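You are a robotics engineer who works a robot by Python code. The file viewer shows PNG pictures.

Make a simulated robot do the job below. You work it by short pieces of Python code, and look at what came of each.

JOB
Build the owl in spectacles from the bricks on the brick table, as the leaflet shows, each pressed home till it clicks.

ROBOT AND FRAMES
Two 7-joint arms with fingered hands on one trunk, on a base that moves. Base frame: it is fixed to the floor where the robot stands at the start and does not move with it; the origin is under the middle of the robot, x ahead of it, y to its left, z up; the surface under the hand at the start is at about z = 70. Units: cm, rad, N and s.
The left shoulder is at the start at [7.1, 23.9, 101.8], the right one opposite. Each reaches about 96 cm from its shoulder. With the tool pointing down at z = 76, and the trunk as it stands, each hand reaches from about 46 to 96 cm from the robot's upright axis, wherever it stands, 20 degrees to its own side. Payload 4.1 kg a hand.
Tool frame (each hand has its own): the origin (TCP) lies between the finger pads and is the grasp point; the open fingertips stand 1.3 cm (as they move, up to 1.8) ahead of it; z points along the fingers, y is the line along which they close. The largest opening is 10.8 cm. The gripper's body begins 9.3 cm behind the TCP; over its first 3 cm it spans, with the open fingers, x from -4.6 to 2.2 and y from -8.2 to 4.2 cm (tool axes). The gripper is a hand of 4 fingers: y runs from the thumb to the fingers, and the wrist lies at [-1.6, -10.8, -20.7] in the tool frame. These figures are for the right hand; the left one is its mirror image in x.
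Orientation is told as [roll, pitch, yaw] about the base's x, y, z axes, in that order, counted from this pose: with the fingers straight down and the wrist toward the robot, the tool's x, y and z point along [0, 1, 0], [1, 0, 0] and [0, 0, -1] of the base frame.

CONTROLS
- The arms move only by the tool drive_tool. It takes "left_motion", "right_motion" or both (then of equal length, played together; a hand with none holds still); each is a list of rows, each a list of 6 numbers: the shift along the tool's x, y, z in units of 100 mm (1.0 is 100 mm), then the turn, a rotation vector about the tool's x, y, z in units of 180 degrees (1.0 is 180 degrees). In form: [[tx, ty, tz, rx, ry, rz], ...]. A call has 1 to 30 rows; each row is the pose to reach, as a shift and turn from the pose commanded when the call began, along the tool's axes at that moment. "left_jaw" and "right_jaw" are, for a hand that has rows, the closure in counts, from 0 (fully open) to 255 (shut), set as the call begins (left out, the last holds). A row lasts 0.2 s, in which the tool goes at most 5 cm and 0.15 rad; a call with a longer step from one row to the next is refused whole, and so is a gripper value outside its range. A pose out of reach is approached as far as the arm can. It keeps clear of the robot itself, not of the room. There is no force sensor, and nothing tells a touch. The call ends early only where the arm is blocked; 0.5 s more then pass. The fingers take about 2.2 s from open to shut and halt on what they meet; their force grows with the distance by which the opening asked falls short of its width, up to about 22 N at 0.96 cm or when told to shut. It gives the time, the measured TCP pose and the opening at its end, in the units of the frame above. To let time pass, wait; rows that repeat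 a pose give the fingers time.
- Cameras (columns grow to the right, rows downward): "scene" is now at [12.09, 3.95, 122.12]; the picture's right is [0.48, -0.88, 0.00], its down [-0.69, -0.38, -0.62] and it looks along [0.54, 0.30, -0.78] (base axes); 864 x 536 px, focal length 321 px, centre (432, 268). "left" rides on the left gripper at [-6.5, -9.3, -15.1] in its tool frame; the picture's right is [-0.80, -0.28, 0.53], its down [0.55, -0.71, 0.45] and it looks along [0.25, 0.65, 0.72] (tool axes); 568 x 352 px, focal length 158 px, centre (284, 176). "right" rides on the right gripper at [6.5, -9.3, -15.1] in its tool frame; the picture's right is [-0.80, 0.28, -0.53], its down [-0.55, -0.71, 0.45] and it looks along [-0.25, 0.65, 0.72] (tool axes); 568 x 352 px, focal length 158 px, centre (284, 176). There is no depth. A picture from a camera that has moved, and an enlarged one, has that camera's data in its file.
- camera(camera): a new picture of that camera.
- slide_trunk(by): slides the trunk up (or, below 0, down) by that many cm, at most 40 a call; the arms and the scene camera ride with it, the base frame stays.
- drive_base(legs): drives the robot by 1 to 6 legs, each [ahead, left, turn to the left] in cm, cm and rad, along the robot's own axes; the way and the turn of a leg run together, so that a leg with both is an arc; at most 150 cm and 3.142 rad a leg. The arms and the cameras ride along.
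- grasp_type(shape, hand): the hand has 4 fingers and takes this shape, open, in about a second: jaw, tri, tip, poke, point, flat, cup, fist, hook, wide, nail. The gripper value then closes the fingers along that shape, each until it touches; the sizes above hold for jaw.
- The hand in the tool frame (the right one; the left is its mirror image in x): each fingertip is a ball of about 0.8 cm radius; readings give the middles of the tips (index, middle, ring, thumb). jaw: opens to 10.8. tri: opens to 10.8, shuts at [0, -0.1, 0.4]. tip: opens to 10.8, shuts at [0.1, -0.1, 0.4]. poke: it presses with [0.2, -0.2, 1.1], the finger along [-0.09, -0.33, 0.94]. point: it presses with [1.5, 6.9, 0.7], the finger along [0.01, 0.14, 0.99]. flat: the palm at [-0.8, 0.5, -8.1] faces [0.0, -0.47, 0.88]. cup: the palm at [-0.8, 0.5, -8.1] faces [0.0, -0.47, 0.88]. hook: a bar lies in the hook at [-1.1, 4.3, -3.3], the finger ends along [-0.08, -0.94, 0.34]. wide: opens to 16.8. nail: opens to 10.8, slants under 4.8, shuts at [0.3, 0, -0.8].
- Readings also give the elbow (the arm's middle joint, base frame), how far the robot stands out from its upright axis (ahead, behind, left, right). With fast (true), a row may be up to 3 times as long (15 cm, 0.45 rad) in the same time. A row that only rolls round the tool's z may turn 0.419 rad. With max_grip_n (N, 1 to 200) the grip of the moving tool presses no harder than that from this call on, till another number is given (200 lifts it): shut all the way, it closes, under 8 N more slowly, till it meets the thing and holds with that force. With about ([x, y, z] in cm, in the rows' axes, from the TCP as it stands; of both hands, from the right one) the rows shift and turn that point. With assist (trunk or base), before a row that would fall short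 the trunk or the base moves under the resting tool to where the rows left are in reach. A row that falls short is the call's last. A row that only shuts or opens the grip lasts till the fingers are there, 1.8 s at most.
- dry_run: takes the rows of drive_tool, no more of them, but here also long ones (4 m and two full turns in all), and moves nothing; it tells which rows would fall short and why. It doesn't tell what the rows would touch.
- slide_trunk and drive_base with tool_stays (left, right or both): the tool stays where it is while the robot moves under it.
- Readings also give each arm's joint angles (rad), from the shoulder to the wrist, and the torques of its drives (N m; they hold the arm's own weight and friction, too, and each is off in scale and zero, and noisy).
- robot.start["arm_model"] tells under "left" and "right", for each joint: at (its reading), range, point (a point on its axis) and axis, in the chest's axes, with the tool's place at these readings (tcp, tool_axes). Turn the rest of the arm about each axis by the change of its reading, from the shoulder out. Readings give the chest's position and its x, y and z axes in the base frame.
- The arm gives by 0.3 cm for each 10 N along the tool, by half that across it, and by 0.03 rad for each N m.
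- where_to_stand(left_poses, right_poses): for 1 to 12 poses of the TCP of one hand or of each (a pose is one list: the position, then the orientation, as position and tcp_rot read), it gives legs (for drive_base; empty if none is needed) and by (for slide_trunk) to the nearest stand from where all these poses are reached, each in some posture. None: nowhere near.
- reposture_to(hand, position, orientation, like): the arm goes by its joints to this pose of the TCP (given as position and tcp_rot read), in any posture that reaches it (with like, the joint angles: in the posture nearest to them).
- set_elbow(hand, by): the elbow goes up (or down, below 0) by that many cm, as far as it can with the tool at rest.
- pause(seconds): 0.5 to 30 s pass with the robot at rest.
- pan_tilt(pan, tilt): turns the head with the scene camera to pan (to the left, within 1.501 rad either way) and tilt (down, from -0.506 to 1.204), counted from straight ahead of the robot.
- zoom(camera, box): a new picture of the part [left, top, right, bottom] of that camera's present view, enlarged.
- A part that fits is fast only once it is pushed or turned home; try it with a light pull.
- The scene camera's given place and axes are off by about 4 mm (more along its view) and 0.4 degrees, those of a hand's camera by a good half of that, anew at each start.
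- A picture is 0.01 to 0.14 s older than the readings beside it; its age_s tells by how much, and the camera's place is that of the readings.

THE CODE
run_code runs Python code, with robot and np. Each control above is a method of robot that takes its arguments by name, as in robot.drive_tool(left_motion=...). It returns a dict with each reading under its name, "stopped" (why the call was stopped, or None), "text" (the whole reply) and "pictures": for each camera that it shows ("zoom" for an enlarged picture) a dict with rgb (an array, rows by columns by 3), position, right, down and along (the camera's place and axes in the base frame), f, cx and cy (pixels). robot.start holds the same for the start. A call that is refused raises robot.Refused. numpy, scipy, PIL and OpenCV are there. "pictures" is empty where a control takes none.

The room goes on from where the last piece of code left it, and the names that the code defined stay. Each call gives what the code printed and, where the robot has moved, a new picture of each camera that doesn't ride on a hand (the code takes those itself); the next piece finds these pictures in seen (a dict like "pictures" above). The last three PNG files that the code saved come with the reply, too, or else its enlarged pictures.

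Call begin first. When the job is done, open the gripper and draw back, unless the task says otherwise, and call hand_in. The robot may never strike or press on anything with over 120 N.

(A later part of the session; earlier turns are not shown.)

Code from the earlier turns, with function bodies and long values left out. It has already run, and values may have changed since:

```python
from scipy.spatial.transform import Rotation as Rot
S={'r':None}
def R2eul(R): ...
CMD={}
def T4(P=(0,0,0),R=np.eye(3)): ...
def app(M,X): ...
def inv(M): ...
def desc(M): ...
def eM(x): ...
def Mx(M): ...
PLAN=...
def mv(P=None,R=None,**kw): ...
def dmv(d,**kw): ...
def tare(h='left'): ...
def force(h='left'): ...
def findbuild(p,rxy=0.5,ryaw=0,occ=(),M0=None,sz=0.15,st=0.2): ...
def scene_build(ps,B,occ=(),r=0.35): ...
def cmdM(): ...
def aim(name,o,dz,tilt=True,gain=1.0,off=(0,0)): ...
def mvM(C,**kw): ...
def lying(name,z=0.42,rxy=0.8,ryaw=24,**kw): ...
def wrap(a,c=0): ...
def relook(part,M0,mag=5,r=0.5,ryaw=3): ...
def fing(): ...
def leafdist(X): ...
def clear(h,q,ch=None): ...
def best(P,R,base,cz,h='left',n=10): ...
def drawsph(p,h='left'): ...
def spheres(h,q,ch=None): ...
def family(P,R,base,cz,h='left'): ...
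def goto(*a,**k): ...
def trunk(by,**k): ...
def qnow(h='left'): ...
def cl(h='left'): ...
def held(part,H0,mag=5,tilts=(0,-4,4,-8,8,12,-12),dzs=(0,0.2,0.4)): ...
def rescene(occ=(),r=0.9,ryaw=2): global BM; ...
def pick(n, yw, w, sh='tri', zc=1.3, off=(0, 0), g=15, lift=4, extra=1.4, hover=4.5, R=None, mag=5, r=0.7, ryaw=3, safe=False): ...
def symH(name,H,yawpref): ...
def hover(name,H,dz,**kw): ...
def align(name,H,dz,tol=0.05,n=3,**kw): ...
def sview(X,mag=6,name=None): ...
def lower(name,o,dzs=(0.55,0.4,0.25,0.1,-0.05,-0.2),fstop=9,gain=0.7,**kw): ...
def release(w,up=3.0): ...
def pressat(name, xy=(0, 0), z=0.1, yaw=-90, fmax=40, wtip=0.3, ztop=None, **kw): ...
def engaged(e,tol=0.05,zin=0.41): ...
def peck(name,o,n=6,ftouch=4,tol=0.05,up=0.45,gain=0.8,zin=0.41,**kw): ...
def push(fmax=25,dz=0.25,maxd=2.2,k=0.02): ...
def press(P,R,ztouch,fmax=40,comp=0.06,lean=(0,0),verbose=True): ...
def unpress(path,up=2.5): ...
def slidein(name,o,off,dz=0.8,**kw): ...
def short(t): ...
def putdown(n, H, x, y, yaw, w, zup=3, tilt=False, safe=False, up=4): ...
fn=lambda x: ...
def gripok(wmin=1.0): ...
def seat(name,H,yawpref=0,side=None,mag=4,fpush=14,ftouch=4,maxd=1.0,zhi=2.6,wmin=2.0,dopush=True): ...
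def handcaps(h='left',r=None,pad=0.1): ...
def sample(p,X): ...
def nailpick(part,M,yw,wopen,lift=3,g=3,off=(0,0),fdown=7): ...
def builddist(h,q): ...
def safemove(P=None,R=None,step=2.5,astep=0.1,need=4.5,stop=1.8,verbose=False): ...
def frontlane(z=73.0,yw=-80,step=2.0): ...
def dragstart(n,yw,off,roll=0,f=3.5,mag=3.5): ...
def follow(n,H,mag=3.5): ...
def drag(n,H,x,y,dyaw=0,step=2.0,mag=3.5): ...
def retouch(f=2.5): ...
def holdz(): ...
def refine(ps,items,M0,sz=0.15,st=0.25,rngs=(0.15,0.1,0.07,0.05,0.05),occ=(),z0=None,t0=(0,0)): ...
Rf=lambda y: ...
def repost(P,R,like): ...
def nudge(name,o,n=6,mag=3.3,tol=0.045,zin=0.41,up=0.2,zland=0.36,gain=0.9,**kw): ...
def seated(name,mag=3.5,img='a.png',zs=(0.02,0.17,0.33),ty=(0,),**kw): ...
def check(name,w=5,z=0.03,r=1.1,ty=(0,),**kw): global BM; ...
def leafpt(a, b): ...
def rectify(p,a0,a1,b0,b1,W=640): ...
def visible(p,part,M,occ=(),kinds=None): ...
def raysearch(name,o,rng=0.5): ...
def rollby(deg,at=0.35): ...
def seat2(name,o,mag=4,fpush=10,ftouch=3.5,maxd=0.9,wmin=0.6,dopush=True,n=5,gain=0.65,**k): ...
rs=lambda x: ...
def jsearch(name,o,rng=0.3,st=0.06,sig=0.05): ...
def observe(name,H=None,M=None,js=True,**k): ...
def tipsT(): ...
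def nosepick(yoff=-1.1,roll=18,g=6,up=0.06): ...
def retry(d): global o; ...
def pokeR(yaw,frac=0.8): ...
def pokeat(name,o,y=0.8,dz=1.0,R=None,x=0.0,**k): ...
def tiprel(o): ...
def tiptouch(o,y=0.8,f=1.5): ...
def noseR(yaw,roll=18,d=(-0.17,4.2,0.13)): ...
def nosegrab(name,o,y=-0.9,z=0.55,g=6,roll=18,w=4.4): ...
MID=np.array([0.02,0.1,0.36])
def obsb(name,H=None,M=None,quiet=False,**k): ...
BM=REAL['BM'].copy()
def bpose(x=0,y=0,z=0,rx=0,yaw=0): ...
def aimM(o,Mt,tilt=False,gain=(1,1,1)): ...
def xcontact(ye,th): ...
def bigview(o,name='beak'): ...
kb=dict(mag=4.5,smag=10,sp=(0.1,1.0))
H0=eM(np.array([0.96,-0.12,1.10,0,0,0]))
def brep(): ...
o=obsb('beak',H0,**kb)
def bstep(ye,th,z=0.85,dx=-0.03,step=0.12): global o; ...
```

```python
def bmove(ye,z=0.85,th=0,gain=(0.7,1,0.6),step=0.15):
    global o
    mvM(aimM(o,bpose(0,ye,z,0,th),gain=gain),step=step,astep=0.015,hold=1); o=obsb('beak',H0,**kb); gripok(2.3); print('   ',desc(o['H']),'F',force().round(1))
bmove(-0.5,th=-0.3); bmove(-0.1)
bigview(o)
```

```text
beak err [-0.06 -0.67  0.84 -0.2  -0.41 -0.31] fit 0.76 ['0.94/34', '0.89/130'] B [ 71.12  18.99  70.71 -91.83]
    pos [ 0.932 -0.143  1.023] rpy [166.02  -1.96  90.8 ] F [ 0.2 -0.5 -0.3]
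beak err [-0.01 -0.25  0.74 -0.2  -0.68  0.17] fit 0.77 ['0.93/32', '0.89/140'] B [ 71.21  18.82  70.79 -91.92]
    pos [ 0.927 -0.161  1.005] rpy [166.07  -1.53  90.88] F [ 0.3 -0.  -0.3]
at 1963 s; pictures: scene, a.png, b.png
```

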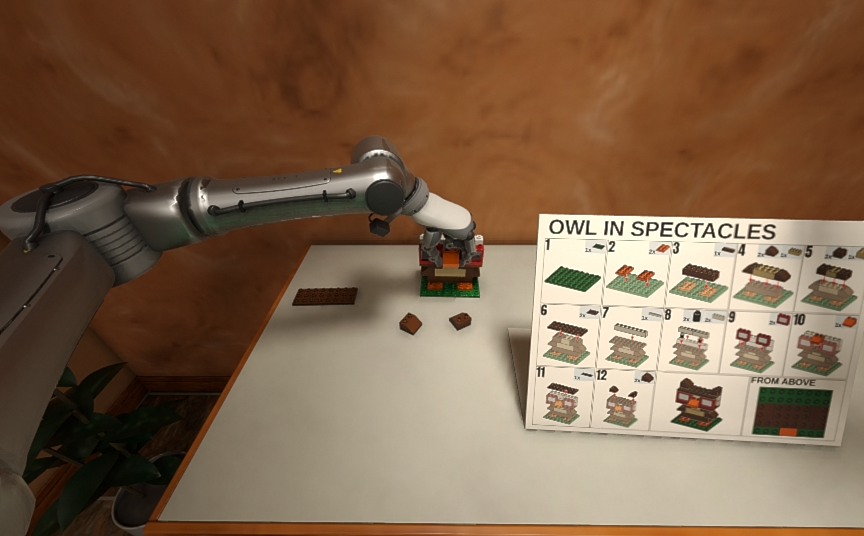

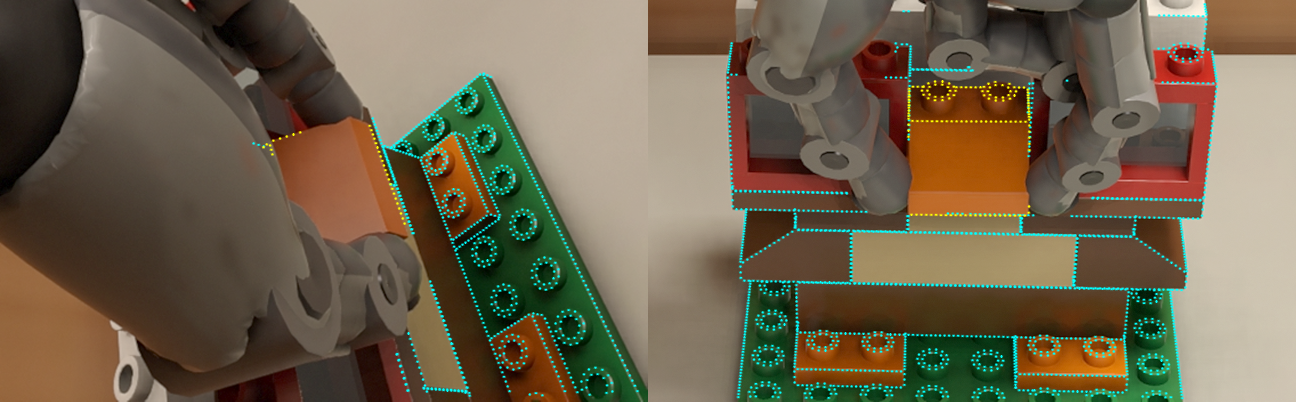

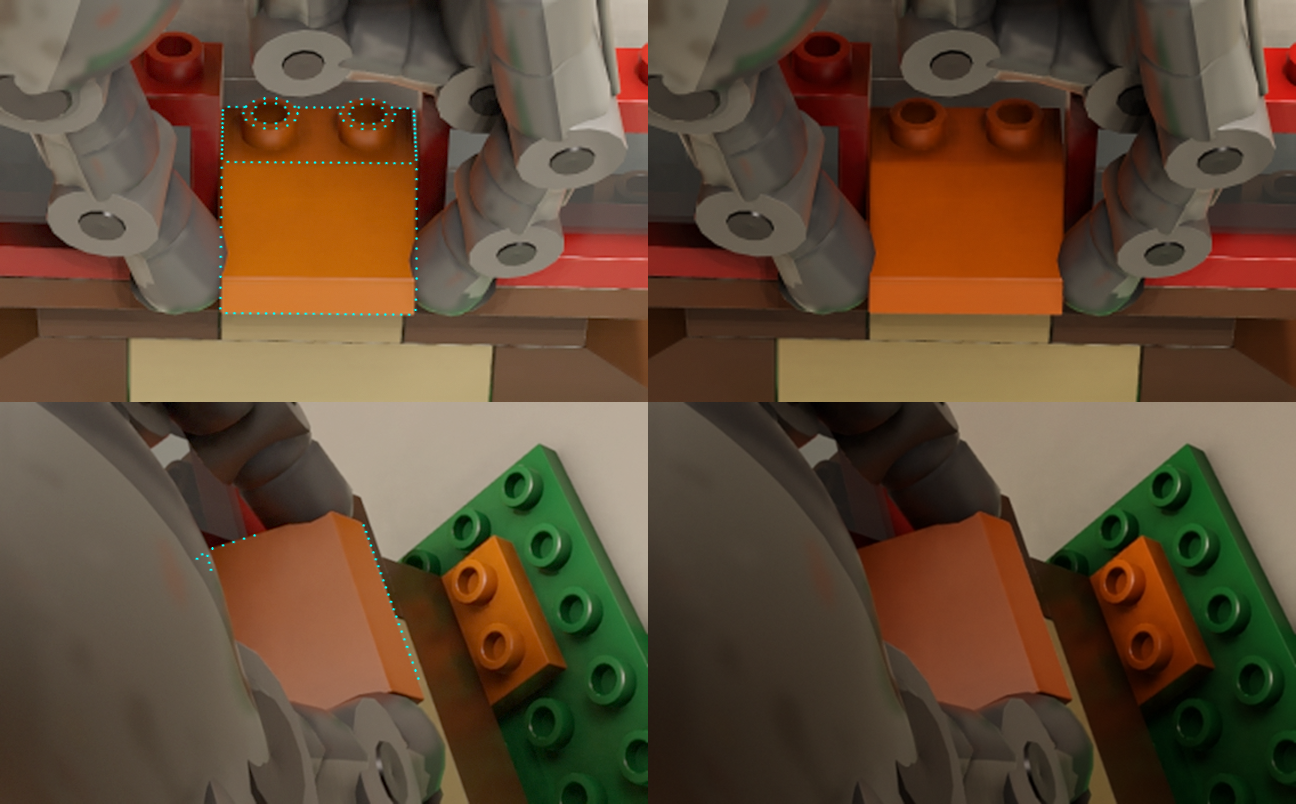

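```python
bmove(0.02,z=0.65)
for k in range(3):
    if abs(o['e'][1]-0.01)<0.035: break
    bmove(0.01,z=0.6,gain=(0.5,0.9,0.6))
print(fing(),'tips',app(inv(o['H']),np.array(S['r']['left_fingertips'])[[0,3]]).round(2))
```

```text
beak err [ 0.06 -0.    0.68 -0.13 -0.87 -0.29] fit 0.77 ['0.94/33', '0.86/136'] B [ 71.13  18.93  70.7  -91.86]
    pos [ 0.938 -0.177  1.006] rpy [166.24  -1.26  91.22] F [-0.1  0.5 -0.7]
w 3.05 idx [0.03 1.97 0.39] th [ 0.04 -2.46  0.23] tips [[ 2.15 -0.99  0.44]
 [-2.28 -1.09  0.48]]
at 1964 s; pictures: scene, a.png
```

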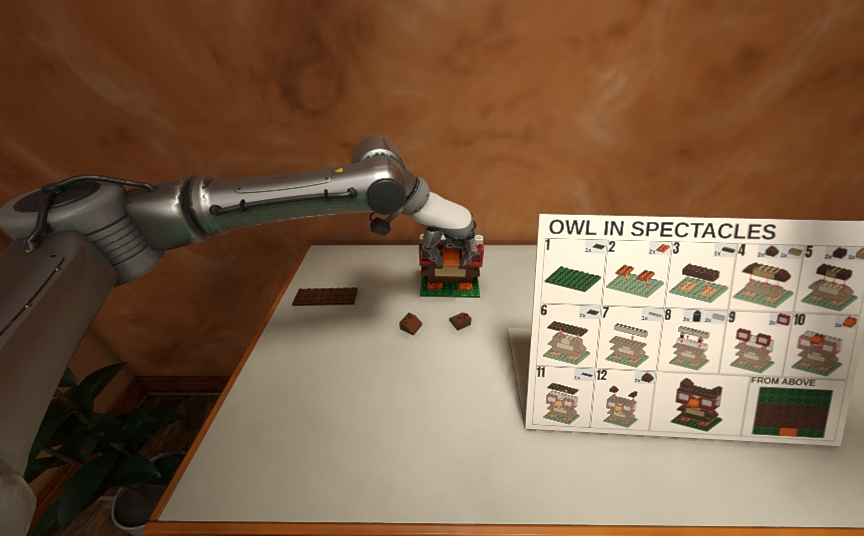

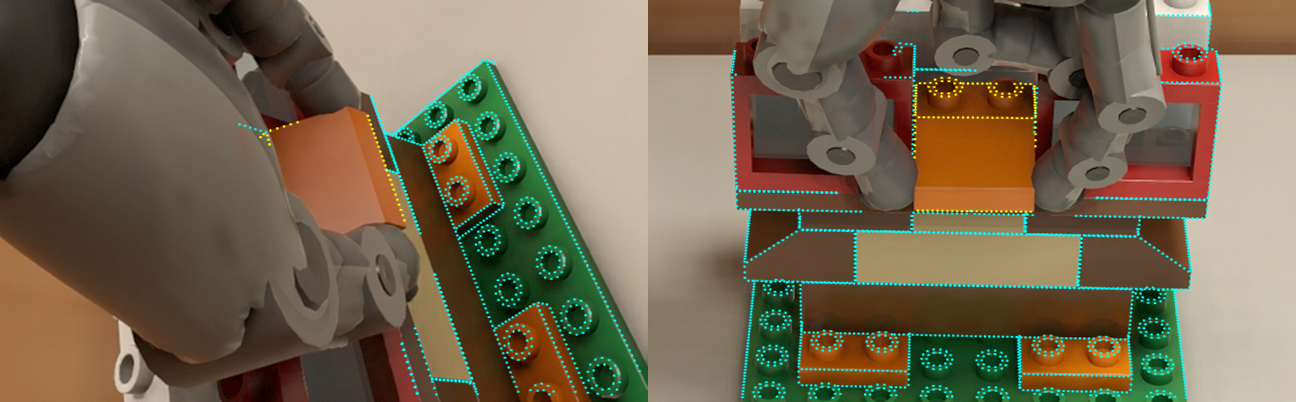

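```python
mv(jaw=255,max_grip_n=10,hold=2); mv(jaw=255,max_grip_n=14,hold=2); print(fing())
kb=dict(mag=4.5,smag=10,sp=(0.12,2.0))
o=obsb('beak',H0,**kb)
mvM(aimM(o,bpose(0,0.0,0.58,-2.5,0),tilt=True,gain=(0.7,0.8,0.8)),step=0.1,astep=0.015,hold=1); o=obsb('beak',o['H'],**kb); tare()
def hz(o): return app(o['Mr'],(0,0.8,0))-PLAN['beak'][1][:3,3]-[0,0.8,0]
print('hole',hz(o).round(2),desc(o['H']))
```

```text
w 2.77 idx [-0.06  1.88  0.41] th [ 0.18 -2.37  0.33]
beak err [ 0.02 -0.05  0.68 -0.2  -0.45 -1.57] fit 0.77 ['0.84/37', '0.91/137'] B [ 71.12  18.91  70.7  -91.81]
beak err [ 0.05 -0.02  0.59 -2.12 -0.34 -0.8 ] fit 0.78 ['0.84/38', '0.94/135'] B [ 71.15  18.86  70.73 -91.77]
hole [ 0.06 -0.02  0.56] pos [ 0.884 -0.16   1.031] rpy [165.91  -1.14  92.81]
at 1968 s; pictures: scene, a.png
```

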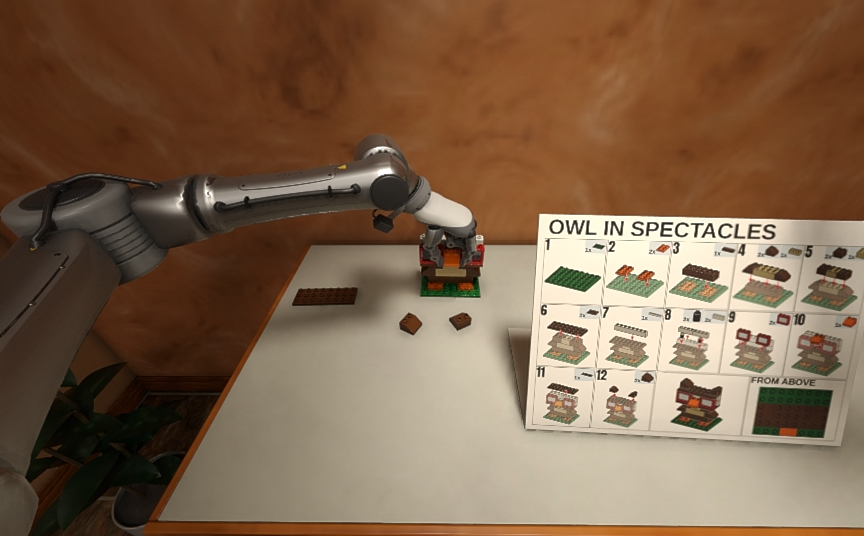

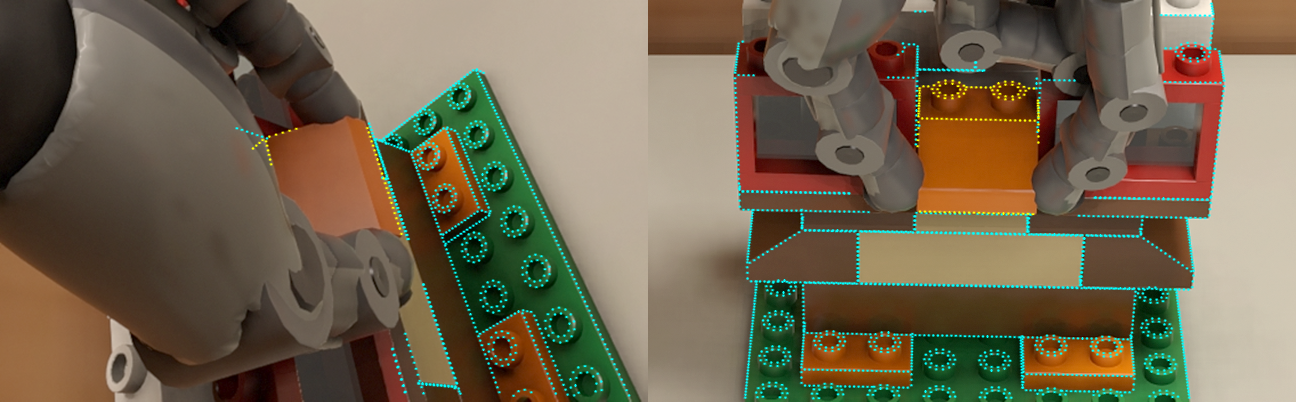

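```python
def bdown(dz=0.12,g=0.7):
    global o
    h=hz(o); dmv(BM[:3,:3]@np.array([-g*h[0],-g*(h[1]-0.005),-dz]),step=0.2); F=force(); o=obsb('beak',M=o['Mr'],quiet=True,**kb); gripok(2.2)
    print('hole',hz(o).round(2),'rot',o['e'][3:].round(1),'F',F.round(1),'H',desc(o['H']),'w',S['r']['left_width']); return F
for k in range(4):
    F=bdown()
    if F[2]>3: break
```

```text
hole [ 0.01 -0.1   0.52] rot [-2.1 -0.2 -0.8] F [-0.4  0.2  0.9] H pos [ 0.867 -0.145  1.031] rpy [166.1   -1.13  92.77] w 2.77
hole [ 0.01 -0.11  0.4 ] rot [-1.  -0.2 -0.6] F [-0.9  0.2  1.6] H pos [ 0.891 -0.128  1.032] rpy [167.11  -1.17  92.77] w 2.73
hole [ 0.03 -0.11  0.38] rot [ 0.3 -0.5 -0.6] F [-0.7 -0.1  0.9] H pos [ 0.909 -0.118  1.012] rpy [168.45  -0.86  92.97] w 2.73
hole [ 0.03 -0.09  0.33] rot [ 2.7 -0.6 -0.8] F [-0.6 -0.2  2.9] H pos [ 0.946 -0.113  0.964] rpy [170.85  -0.73  93.1 ] w 2.73
at 1971 s; pictures: scene, a.png
```

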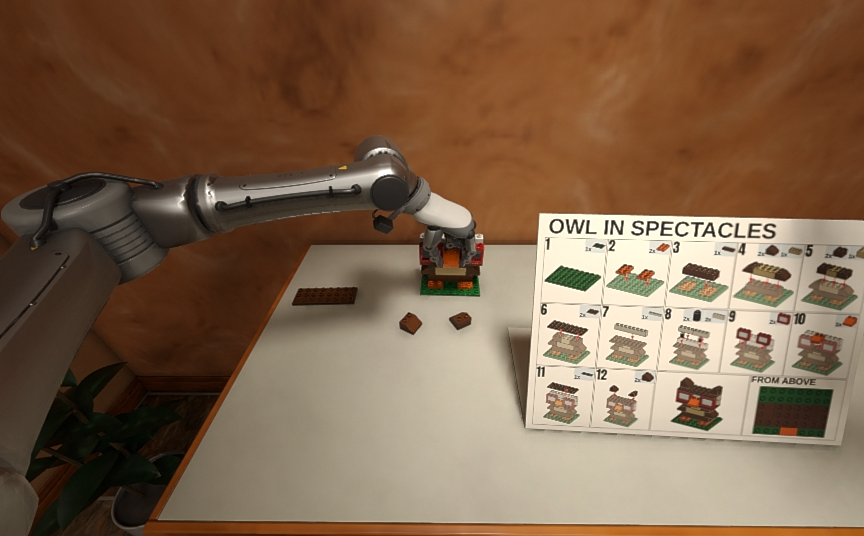

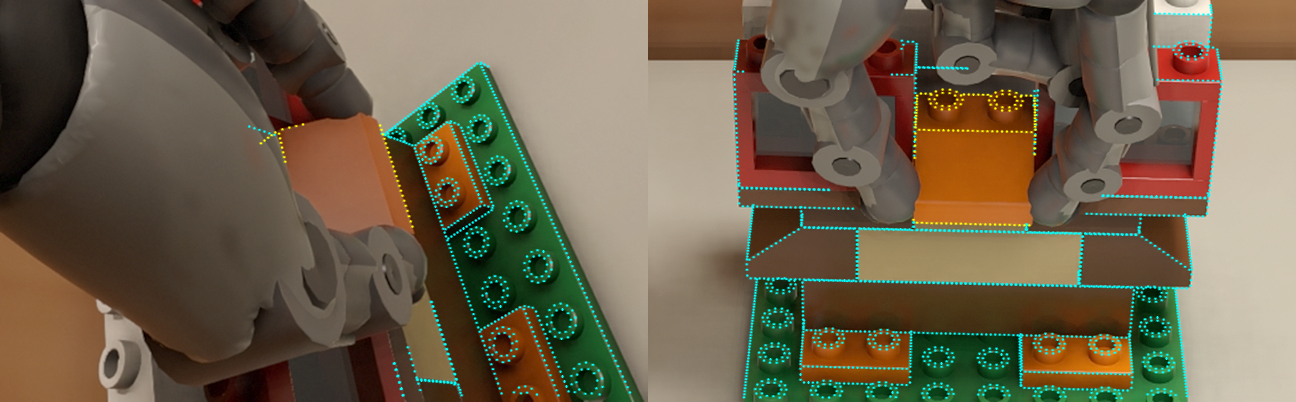

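```python
print('B',Mx(o['B']).round(2),'hand',np.degrees(R2eul(CMD['left'][1])).round(1))
tb=lambda o:app(inv(o['B'])@o['tool'],np.array(S['r']['left_fingertips'])[[0,3]]).round(2)
print('tips in build frame',tb(o))
dmv((0,0,0.45),step=0.15,hold=1); o=obsb('beak',o['H'],**kb); print('hole',hz(o).round(2),tb(o),desc(o['H']))
```

```text
B [ 71.52  18.87  70.72   0.24  -0.23 -92.14] hand [ 11.8  -2.1 -90.1]
tips in build frame [[ 2.04 -4.31  7.74]
 [-2.22 -4.25  7.72]]
  (search moved [ 0.   -0.02 -0.02 -3.  ] )
beak err [ 0.01 -0.11  0.54 -2.   -0.45 -0.46] fit 0.78 ['0.89/38', '0.88/140'] B [ 71.46  18.88  70.76 -92.29]
hole [ 0.02 -0.11  0.52] [[ 2.04 -4.26  8.07]
 [-2.21 -4.21  8.05]] pos [ 0.864 -0.129  1.026] rpy [166.16  -0.89  92.93]
at 1972 s; pictures: scene, a.png
```

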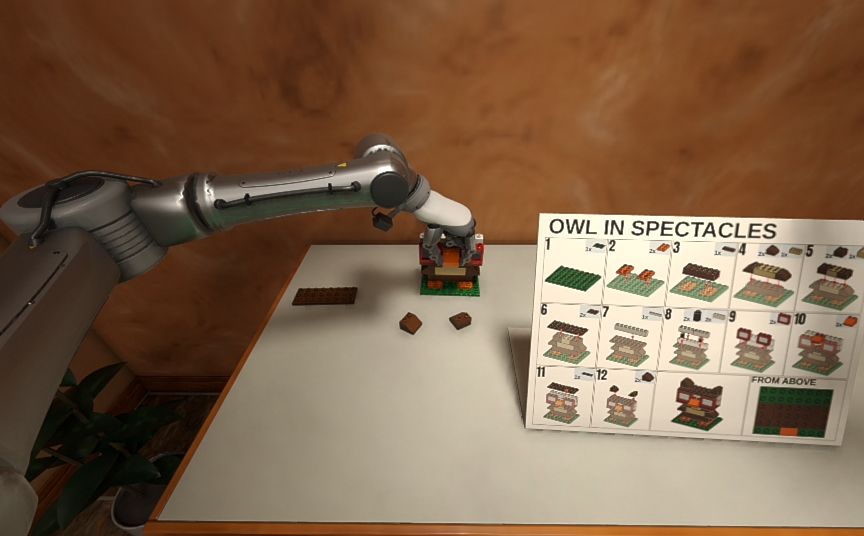

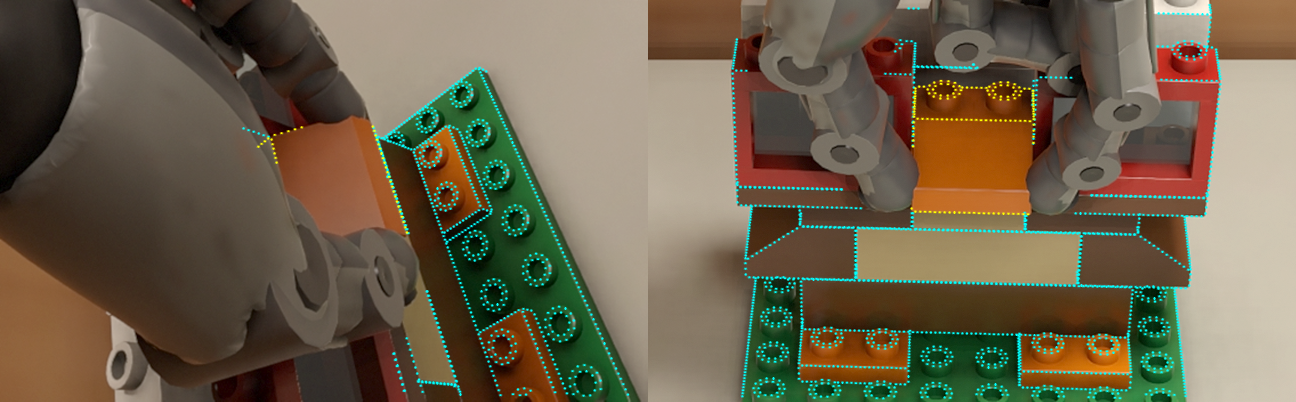

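```python
dmv((0,0,0.1))
for k in range(4):
    h=hz(o)
    if -0.01<h[1]<0.07: break
    dmv(BM[:3,:3]@np.array([-0.6*h[0],0.03-h[1],0]),step=0.08,hold=1); o=obsb('beak',o['H'],quiet=True,**kb); print('hole',hz(o).round(2),'rot',o['e'][3:].round(1),'B',Mx(o['B'])[[0,1,5]].round(2),tb(o)[:,1],force().round(1))
```

```text
hole [0.02 0.05 0.63] rot [-1.6 -0.8 -1.4] B [ 71.33  19.   -92.29] [-4.12 -4.07] [-0.2 -0.4  0. ]
at 1974 s; pictures: scene, a.png
```

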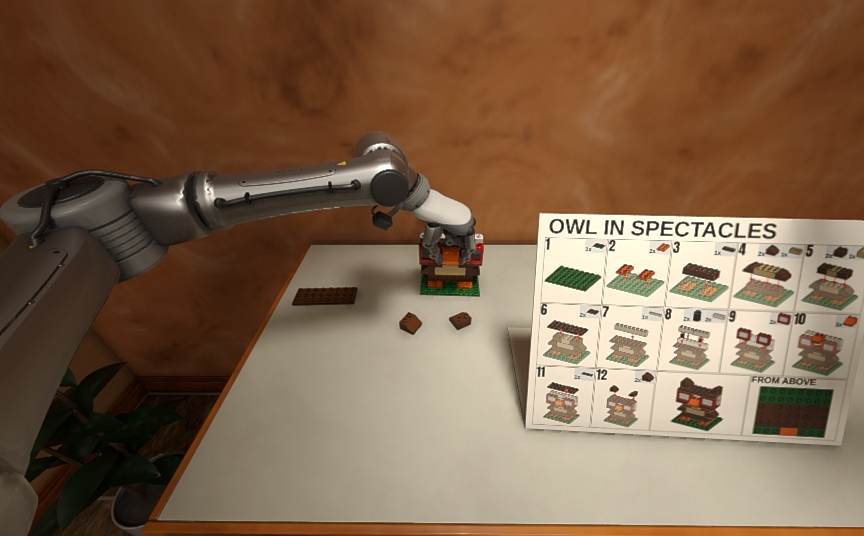

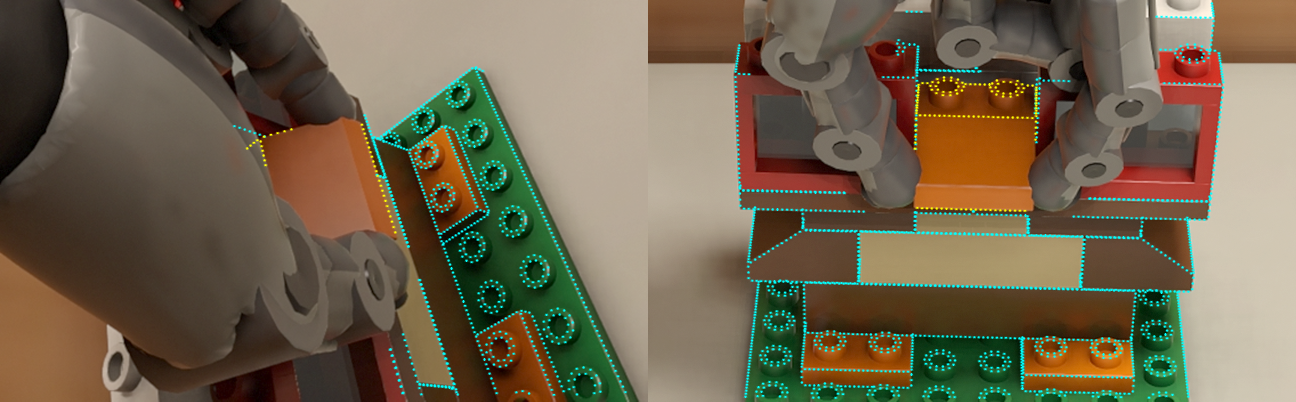

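```python
tare(); F=bdown(0.17,g=0.0)
h=hz(o)
if abs(h[1])<0.07:
    for k in range(3):
        F=bdown(0.12,g=0.3)
        if F[2]>3.5 or o['e'][3]>1.5: break
```

```text
hole [0.06 0.11 0.54] rot [-1.3 -0.6 -0.7] F [-0.   0.6 -0.4] H pos [ 0.896 -0.142  1.044] rpy [166.97  -0.61  93.32] w 2.73
at 1975 s; pictures: scene, a.png
```

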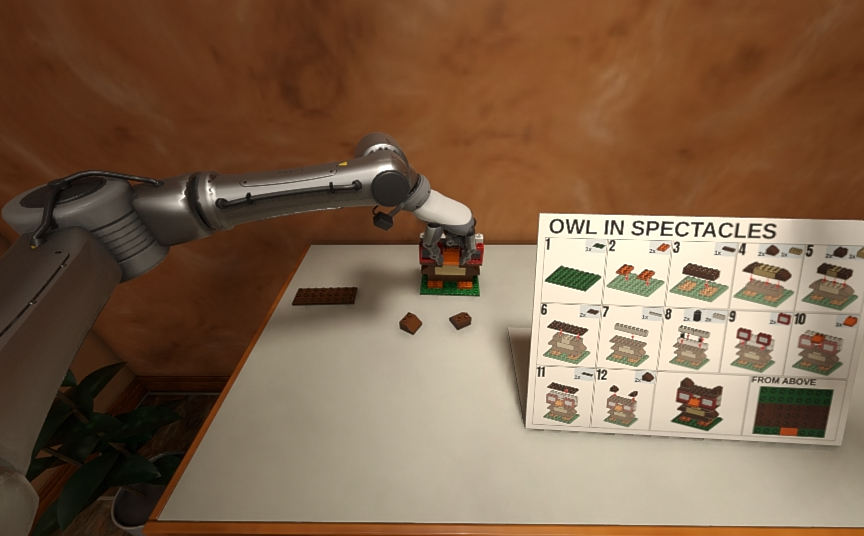

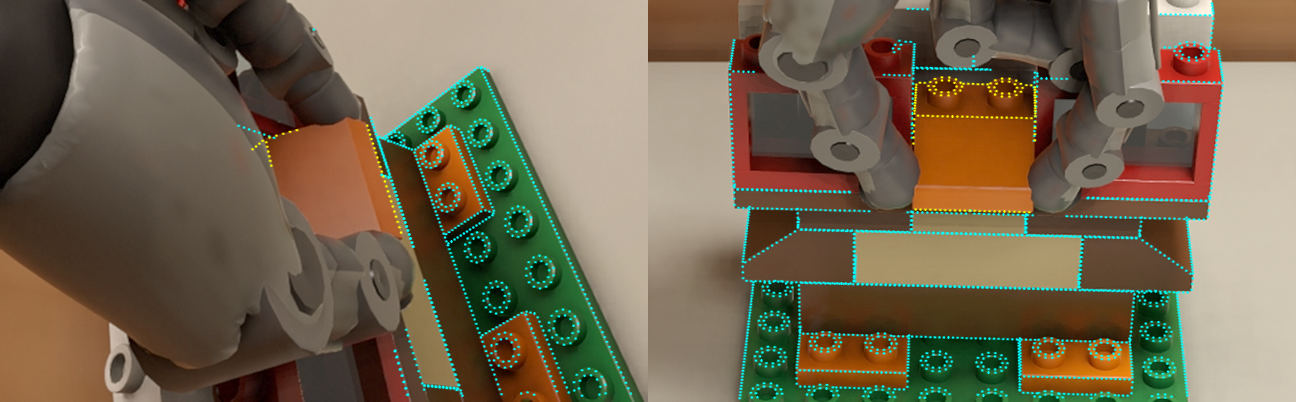

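```python
mvM(aimM(o,bpose(0,0.05,0.58,-5,0),tilt=True,gain=(0.7,0.8,0.8)),step=0.1,astep=0.015,hold=1); o=obsb('beak',o['H'],**kb); print('hole',hz(o).round(2)); tare()
for k in range(5):
    h=hz(o)
    if h[2]<0.47 and abs(h[1]-0.01)>0.06: break
    F=bdown(0.1 if abs(h[1]-0.01)<0.06 else 0.02,g=0.6 if h[2]>0.45 else 0.2)
    if F[2]>3.5 or o['e'][3]>0: break
```

```text
beak err [ 0.03 -0.07  0.54 -5.46 -0.05  0.32] fit 0.77 ['0.85/39', '0.89/138'] B [ 71.41  19.03  70.73 -92.56]
hole [ 0.02 -0.07  0.46]
at 1976 s; pictures: scene, a.png
```

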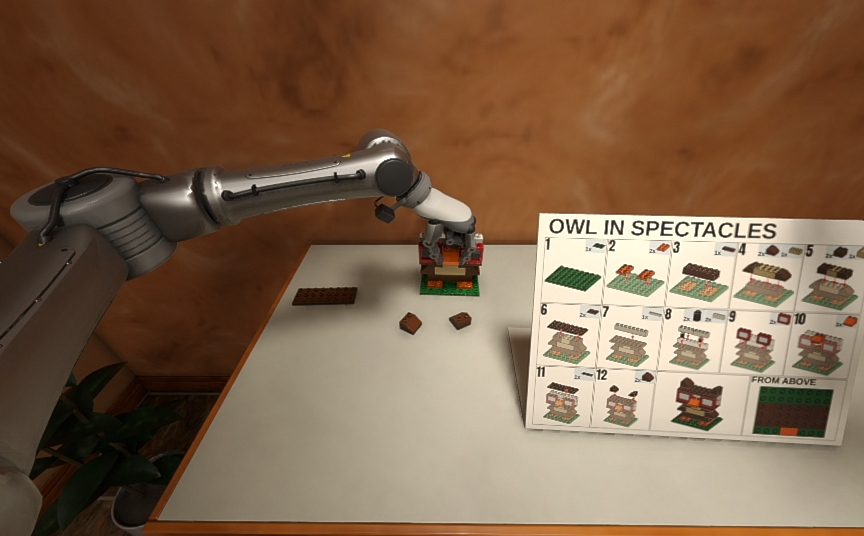

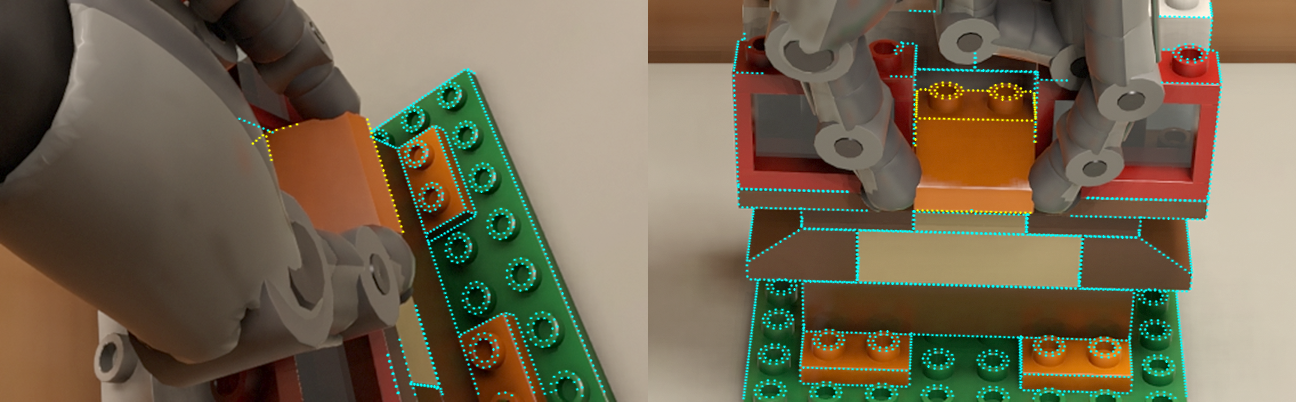

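```python
def bfix(n=6,z=0.5):
    global o
    for k in range(n):
        h=hz(o)
        if -0.025<h[1]<0.06 and abs(h[0])<0.06: return True
        dmv(BM[:3,:3]@np.array([-0.5*h[0],0.7*(0.02-h[1]),0.6*(z-h[2])]),step=0.1,hold=1); o=obsb('beak',o['H'],quiet=True,**kb); print('fix hole',hz(o).round(2),'rot',o['e'][3:].round(1),'B',Mx(o['B'])[[0,1,5]].round(2))
    return False
if bfix():
    tare()
    for k in range(5):
        F=bdown(0.11,g=0.2); h=hz(o)
        if F[2]>3.5 or o['e'][3]>-0.5 or not(-0.07<h[1]<0.1): break
```

```text
fix hole [ 0.02 -0.02  0.52] rot [-4.7  0.   0.6] B [ 71.42  19.06 -92.6 ]
hole [ 0.02 -0.01  0.49] rot [-4.1 -0.1  0.9] F [ 0.4 -0.3  0.7] H pos [ 0.922 -0.089  1.039] rpy [167.98  -0.88  92.77] w 2.72
hole [0.02 0.03 0.47] rot [-2.9 -0.4  2.1] F [ 0.4 -0.5  1.9] H pos [ 0.981 -0.124  0.999] rpy [169.2   -0.69  91.26] w 2.68
hole [0.03 0.06 0.42] rot [-3.  -0.6  2. ] F [-1.4 -0.   4.5] H pos [ 0.978 -0.123  1.012] rpy [169.1   -0.59  91.17] w 2.68
at 1979 s; pictures: scene, a.png
```

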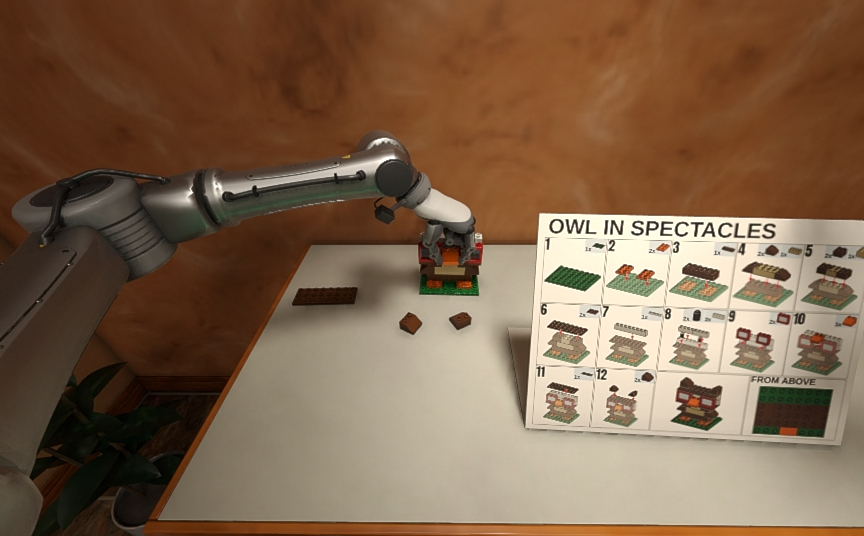

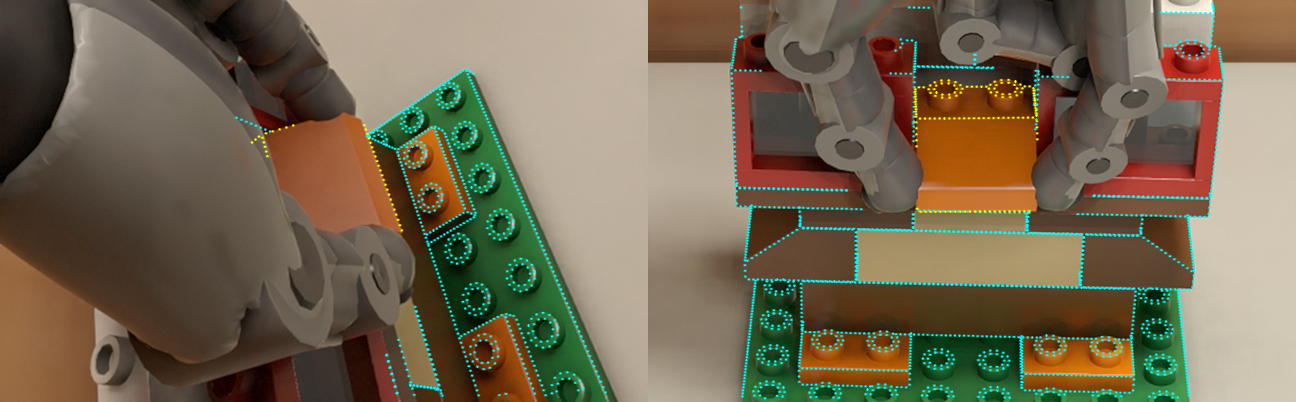

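```python
dmv((0,0,0.25),step=0.12,hold=1); o=obsb('beak',o['H'],**kb); print('hole',hz(o).round(2))
mvM(aimM(o,bpose(0,0.0,0.56,-5,0),tilt=False,gain=(0.7,0.7,0.6)),step=0.1,astep=0.015,hold=1); o=obsb('beak',o['H'],**kb); print('hole',hz(o).round(2))
def bfix(n=6,z=0.5):
    global o
    for k in range(n):
        h=hz(o)
        if -0.04<h[1]<0.03 and abs(h[0])<0.05: return True
        dmv(BM[:3,:3]@np.array([-0.5*h[0],0.7*(-0.005-h[1]),0.6*(z-h[2])]),step=0.1,hold=1); o=obsb('beak',o['H'],quiet=True,**kb); print('fix hole',hz(o).round(2),'rot',o['e'][3:].round(1),'B',Mx(o['B'])[[0,1,5]].round(2))
    return False
if bfix():
    tare()
    for k in range(5):
        F=bdown(0.11,g=0.3); h=hz(o)
        if F[2]>4.5 or o['e'][3]>0.5 or not(-0.07<h[1]<0.08): break
```

```text
beak err [ 0.04 -0.    0.52 -4.85 -0.17  1.95] fit 0.78 ['0.91/36', '0.87/138'] B [ 71.58  18.99  70.76 -92.13]
hole [ 0.02 -0.01  0.46]
beak err [ 0.04  0.04  0.55 -4.66 -0.27  0.11] fit 0.8 ['0.91/36', '0.91/140'] B [ 71.56  19.29  70.68 -92.3 ]
hole [0.04 0.04 0.48]
fix hole [ 0.03 -0.05  0.49] rot [-4.8 -0.4 -0.1] B [ 71.65  19.22 -92.33]
fix hole [0.05 0.03 0.48] rot [-4.7 -0.4 -0.2] B [ 71.54  19.01 -92.13]
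fix hole [ 0.03 -0.    0.58] rot [-4.5 -0.1  0.1] B [ 71.72  19.21 -92.24]
hole [ 0.03 -0.01  0.47] rot [-4.7 -0.4 -0.2] F [-0.1 -0.4 -0.4] H pos [ 0.963 -0.121  1.065] rpy [167.56  -0.54  91.25] w 2.66
hole [ 0.03 -0.08  0.4 ] rot [-4.1 -0.4 -0.3] F [-0.2 -0.4  0.4] H pos [ 0.978 -0.119  1.072] rpy [168.15  -0.54  91.37] w 2.66
at 1986 s; pictures: scene, a.png
```

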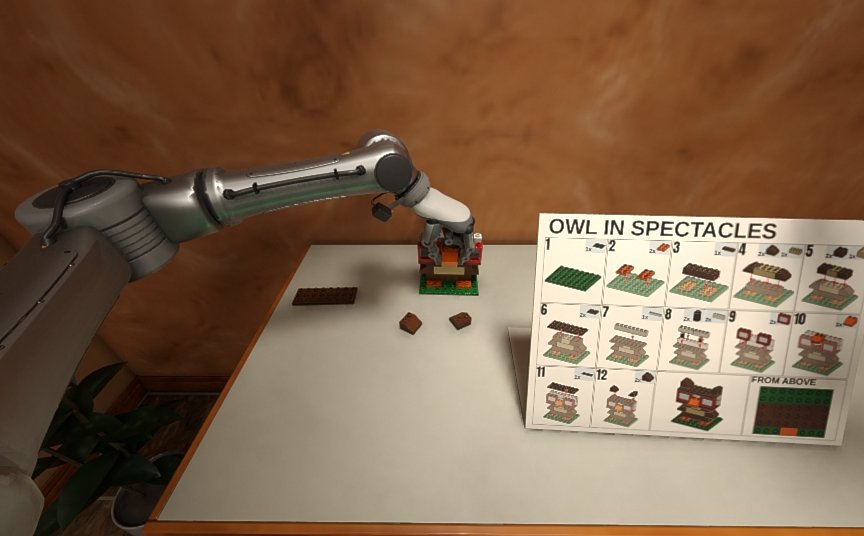

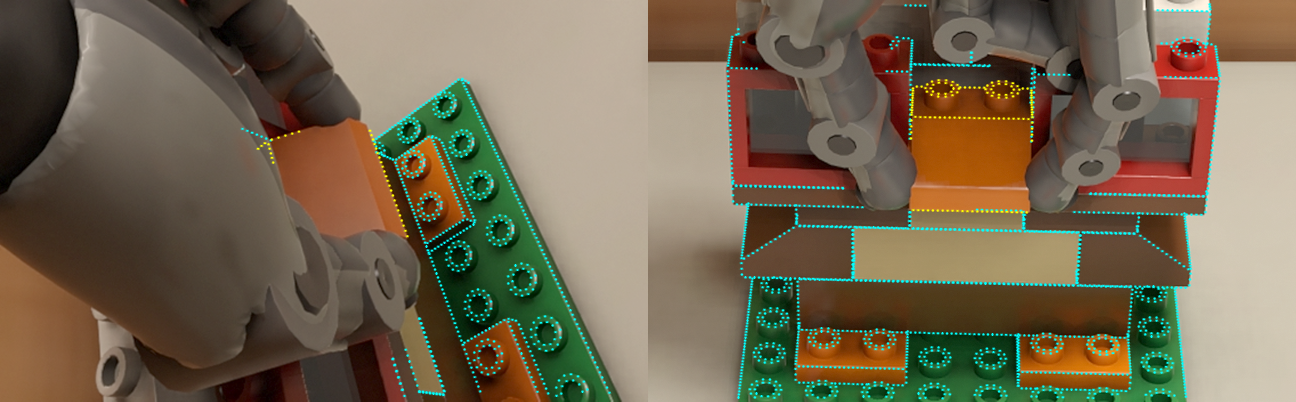

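```python
F=bdown(0.03,g=0.7)
for k in range(5):
    h=hz(o)
    if not(-0.075<h[1]<0.05): break
    F=bdown(0.1,g=0.4)
    if F[2]>4.5 or o['e'][3]>1.0: break
```

```text
hole [ 0.04 -0.07  0.38] rot [-3.4 -0.5 -0.4] F [-1.3  0.1  1.4] H pos [ 0.98  -0.124  1.037] rpy [168.94  -0.41  91.31] w 2.66
hole [ 0.03 -0.1   0.38] rot [-2.5 -0.4 -0.4] F [-1.3 -0.1  1.8] H pos [ 0.966 -0.155  0.951] rpy [169.68  -0.54  91.21] w 2.7
at 1987 s; pictures: scene, a.png
```

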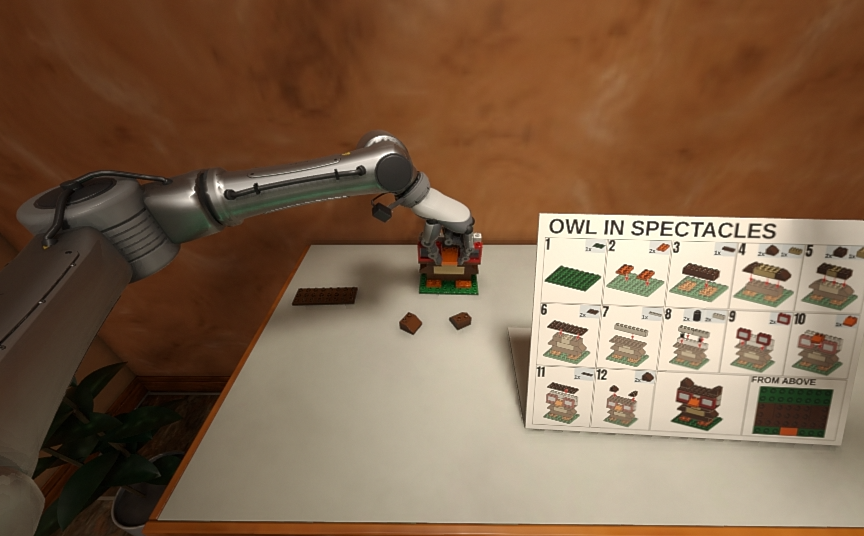

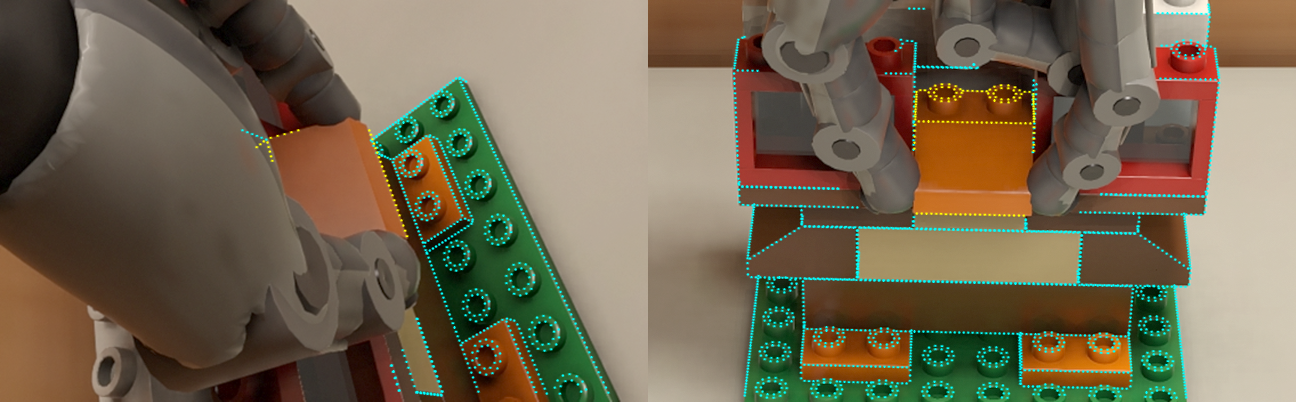

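```python
mv(jaw=255,max_grip_n=17,hold=2); mv(jaw=255,max_grip_n=20,hold=2); print(fing(),force().round(1))
o=obsb('beak',M=o['Mr'],quiet=True,**kb); print('hole',hz(o).round(2),'rot',o['e'][3:].round(1),desc(o['H']))
def bpush(dz=0.1,droll=0.0,dy=0.0):
    global o
    C=cmdM(); c=app(C,MID); ax=BM[:3,0]; C=T4(c+[0,0,-dz]+BM[:3,1]*dy,Rot.from_rotvec(np.radians(-droll)*ax).as_matrix())@T4(-c)@C
    mvM(C,step=0.2,astep=0.03); F=force(); o=obsb('beak',M=o['Mr'],quiet=True,**kb); gripok(2.0)
    print('hole',hz(o).round(2),'rot',o['e'][3:].round(1),'F',F.round(1),'H',desc(o['H']),'w',S['r']['left_width'],'B',Mx(o['B'])[[0,1,5]].round(2)); return F
R_before=np.degrees(R2eul(CMD['left'][1]))
F=bpush(0.12,0.0)
F=bpush(0.12,1.0); print(R_before,np.degrees(R2eul(CMD['left'][1])))
```

```text
w 2.41 idx [0.   1.88 0.4 ] th [ 0.02 -2.22  0.27] [ 0.6 -0.3  0.5]
hole [ 0.05 -0.08  0.34] rot [-1.2 -1.  -0.1] pos [ 1.015 -0.136  0.962] rpy [171.08  -0.    91.27]
hole [ 0.04 -0.09  0.33] rot [ 0.7  0.  -1.3] F [0.4 0.2 2.7] H pos [ 0.98  -0.094  0.971] rpy [172.77  -0.79  92.72] w 2.41 B [ 71.83  19.01 -92.57]
hole [ 0.03 -0.09  0.31] rot [ 1.9  0.  -1. ] F [-0.8  1.1  5.4] H pos [ 1.    -0.121  0.886] rpy [174.45  -1.04  92.23] w 2.41 B [ 71.83  19.1  -92.25]
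[  8.104  -1.293 -91.195] [  7.104  -1.269 -91.172]
at 1991 s; pictures: scene, a.png
```

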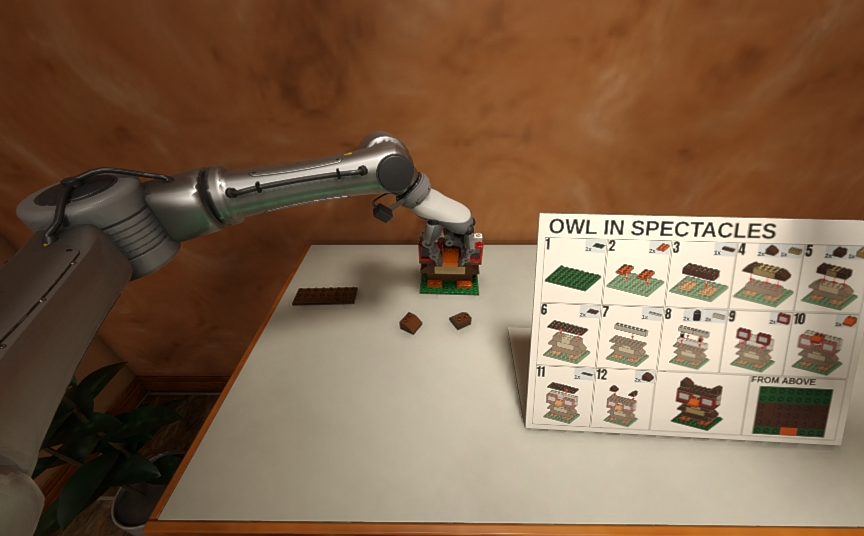

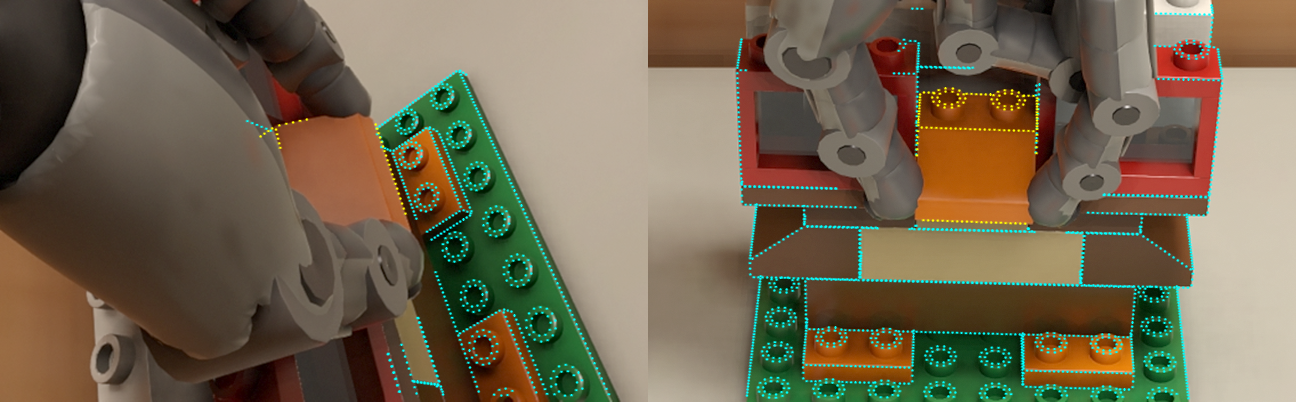

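```python
for k in range(5):
    F=bpush(-0.1,0.0)
    if o['H'] is not None and (F[2]<-1.5 or hz(o)[2]>0.4): break
```

```text
hole [ 0.03 -0.09  0.32] rot [ 2.1 -0.1 -1.3] F [-0.5 -1.6  3.2] H pos [ 1.001 -0.108  0.893] rpy [174.67  -0.73  92.42] w 2.41 B [ 71.85  19.19 -92.33]
hole [ 0.03 -0.08  0.32] rot [ 2.  -0.3 -1.5] F [ 0.9 -1.4  3. ] H pos [ 1.006 -0.105  0.885] rpy [174.7   -0.55  92.66] w 2.41 B [ 71.85  19.19 -92.36]
hole [ 0.02 -0.07  0.31] rot [ 1.1 -0.3 -1.4] F [ 0.7 -1.1  1.3] H pos [ 0.997 -0.1    0.921] rpy [173.9   -0.62  92.54] w 2.41 B [ 71.83  19.2  -92.39]
hole [ 0.03 -0.06  0.32] rot [-1.3 -0.  -0.9] F [ 0.1 -0.6  0.4] H pos [ 0.988 -0.073  1.053] rpy [171.48  -0.85  92.42] w 2.41 B [ 71.84  19.18 -92.51]
hole [ 0.02 -0.08  0.35] rot [-3.6  0.3 -0.8] F [ 0.1 -0.3 -0.6] H pos [ 0.913 -0.124  0.99 ] rpy [169.22  -1.16  92.62] w 2.41 B [ 71.65  19.03 -92.78]
at 1995 s; pictures: scene, a.png
```

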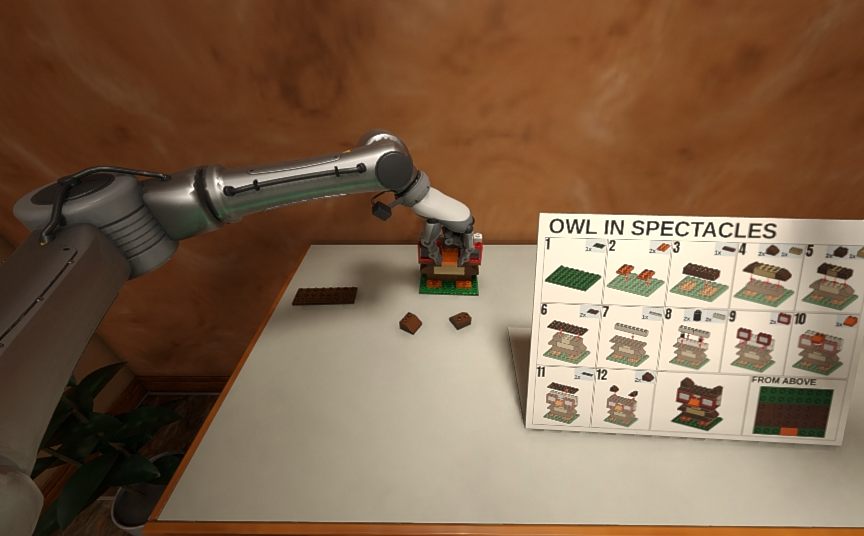

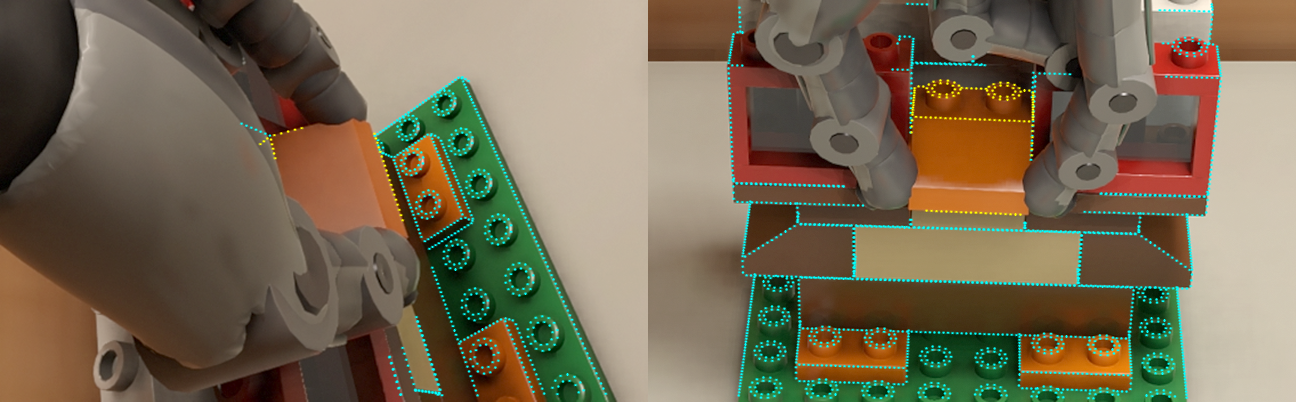

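```python
for k in range(3):
    F=bpush(-0.08,0.0)
    if hz(o)[2]>0.43: break
```

```text
hole [ 0.02 -0.04  0.47] rot [-3.5  0.4 -0.5] F [-0.2 -0.2 -0.6] H pos [ 0.935 -0.086  1.046] rpy [169.36  -1.25  92.51] w 2.41 B [ 71.67  19.15 -92.97]
at 1995 s; pictures: scene, a.png
```

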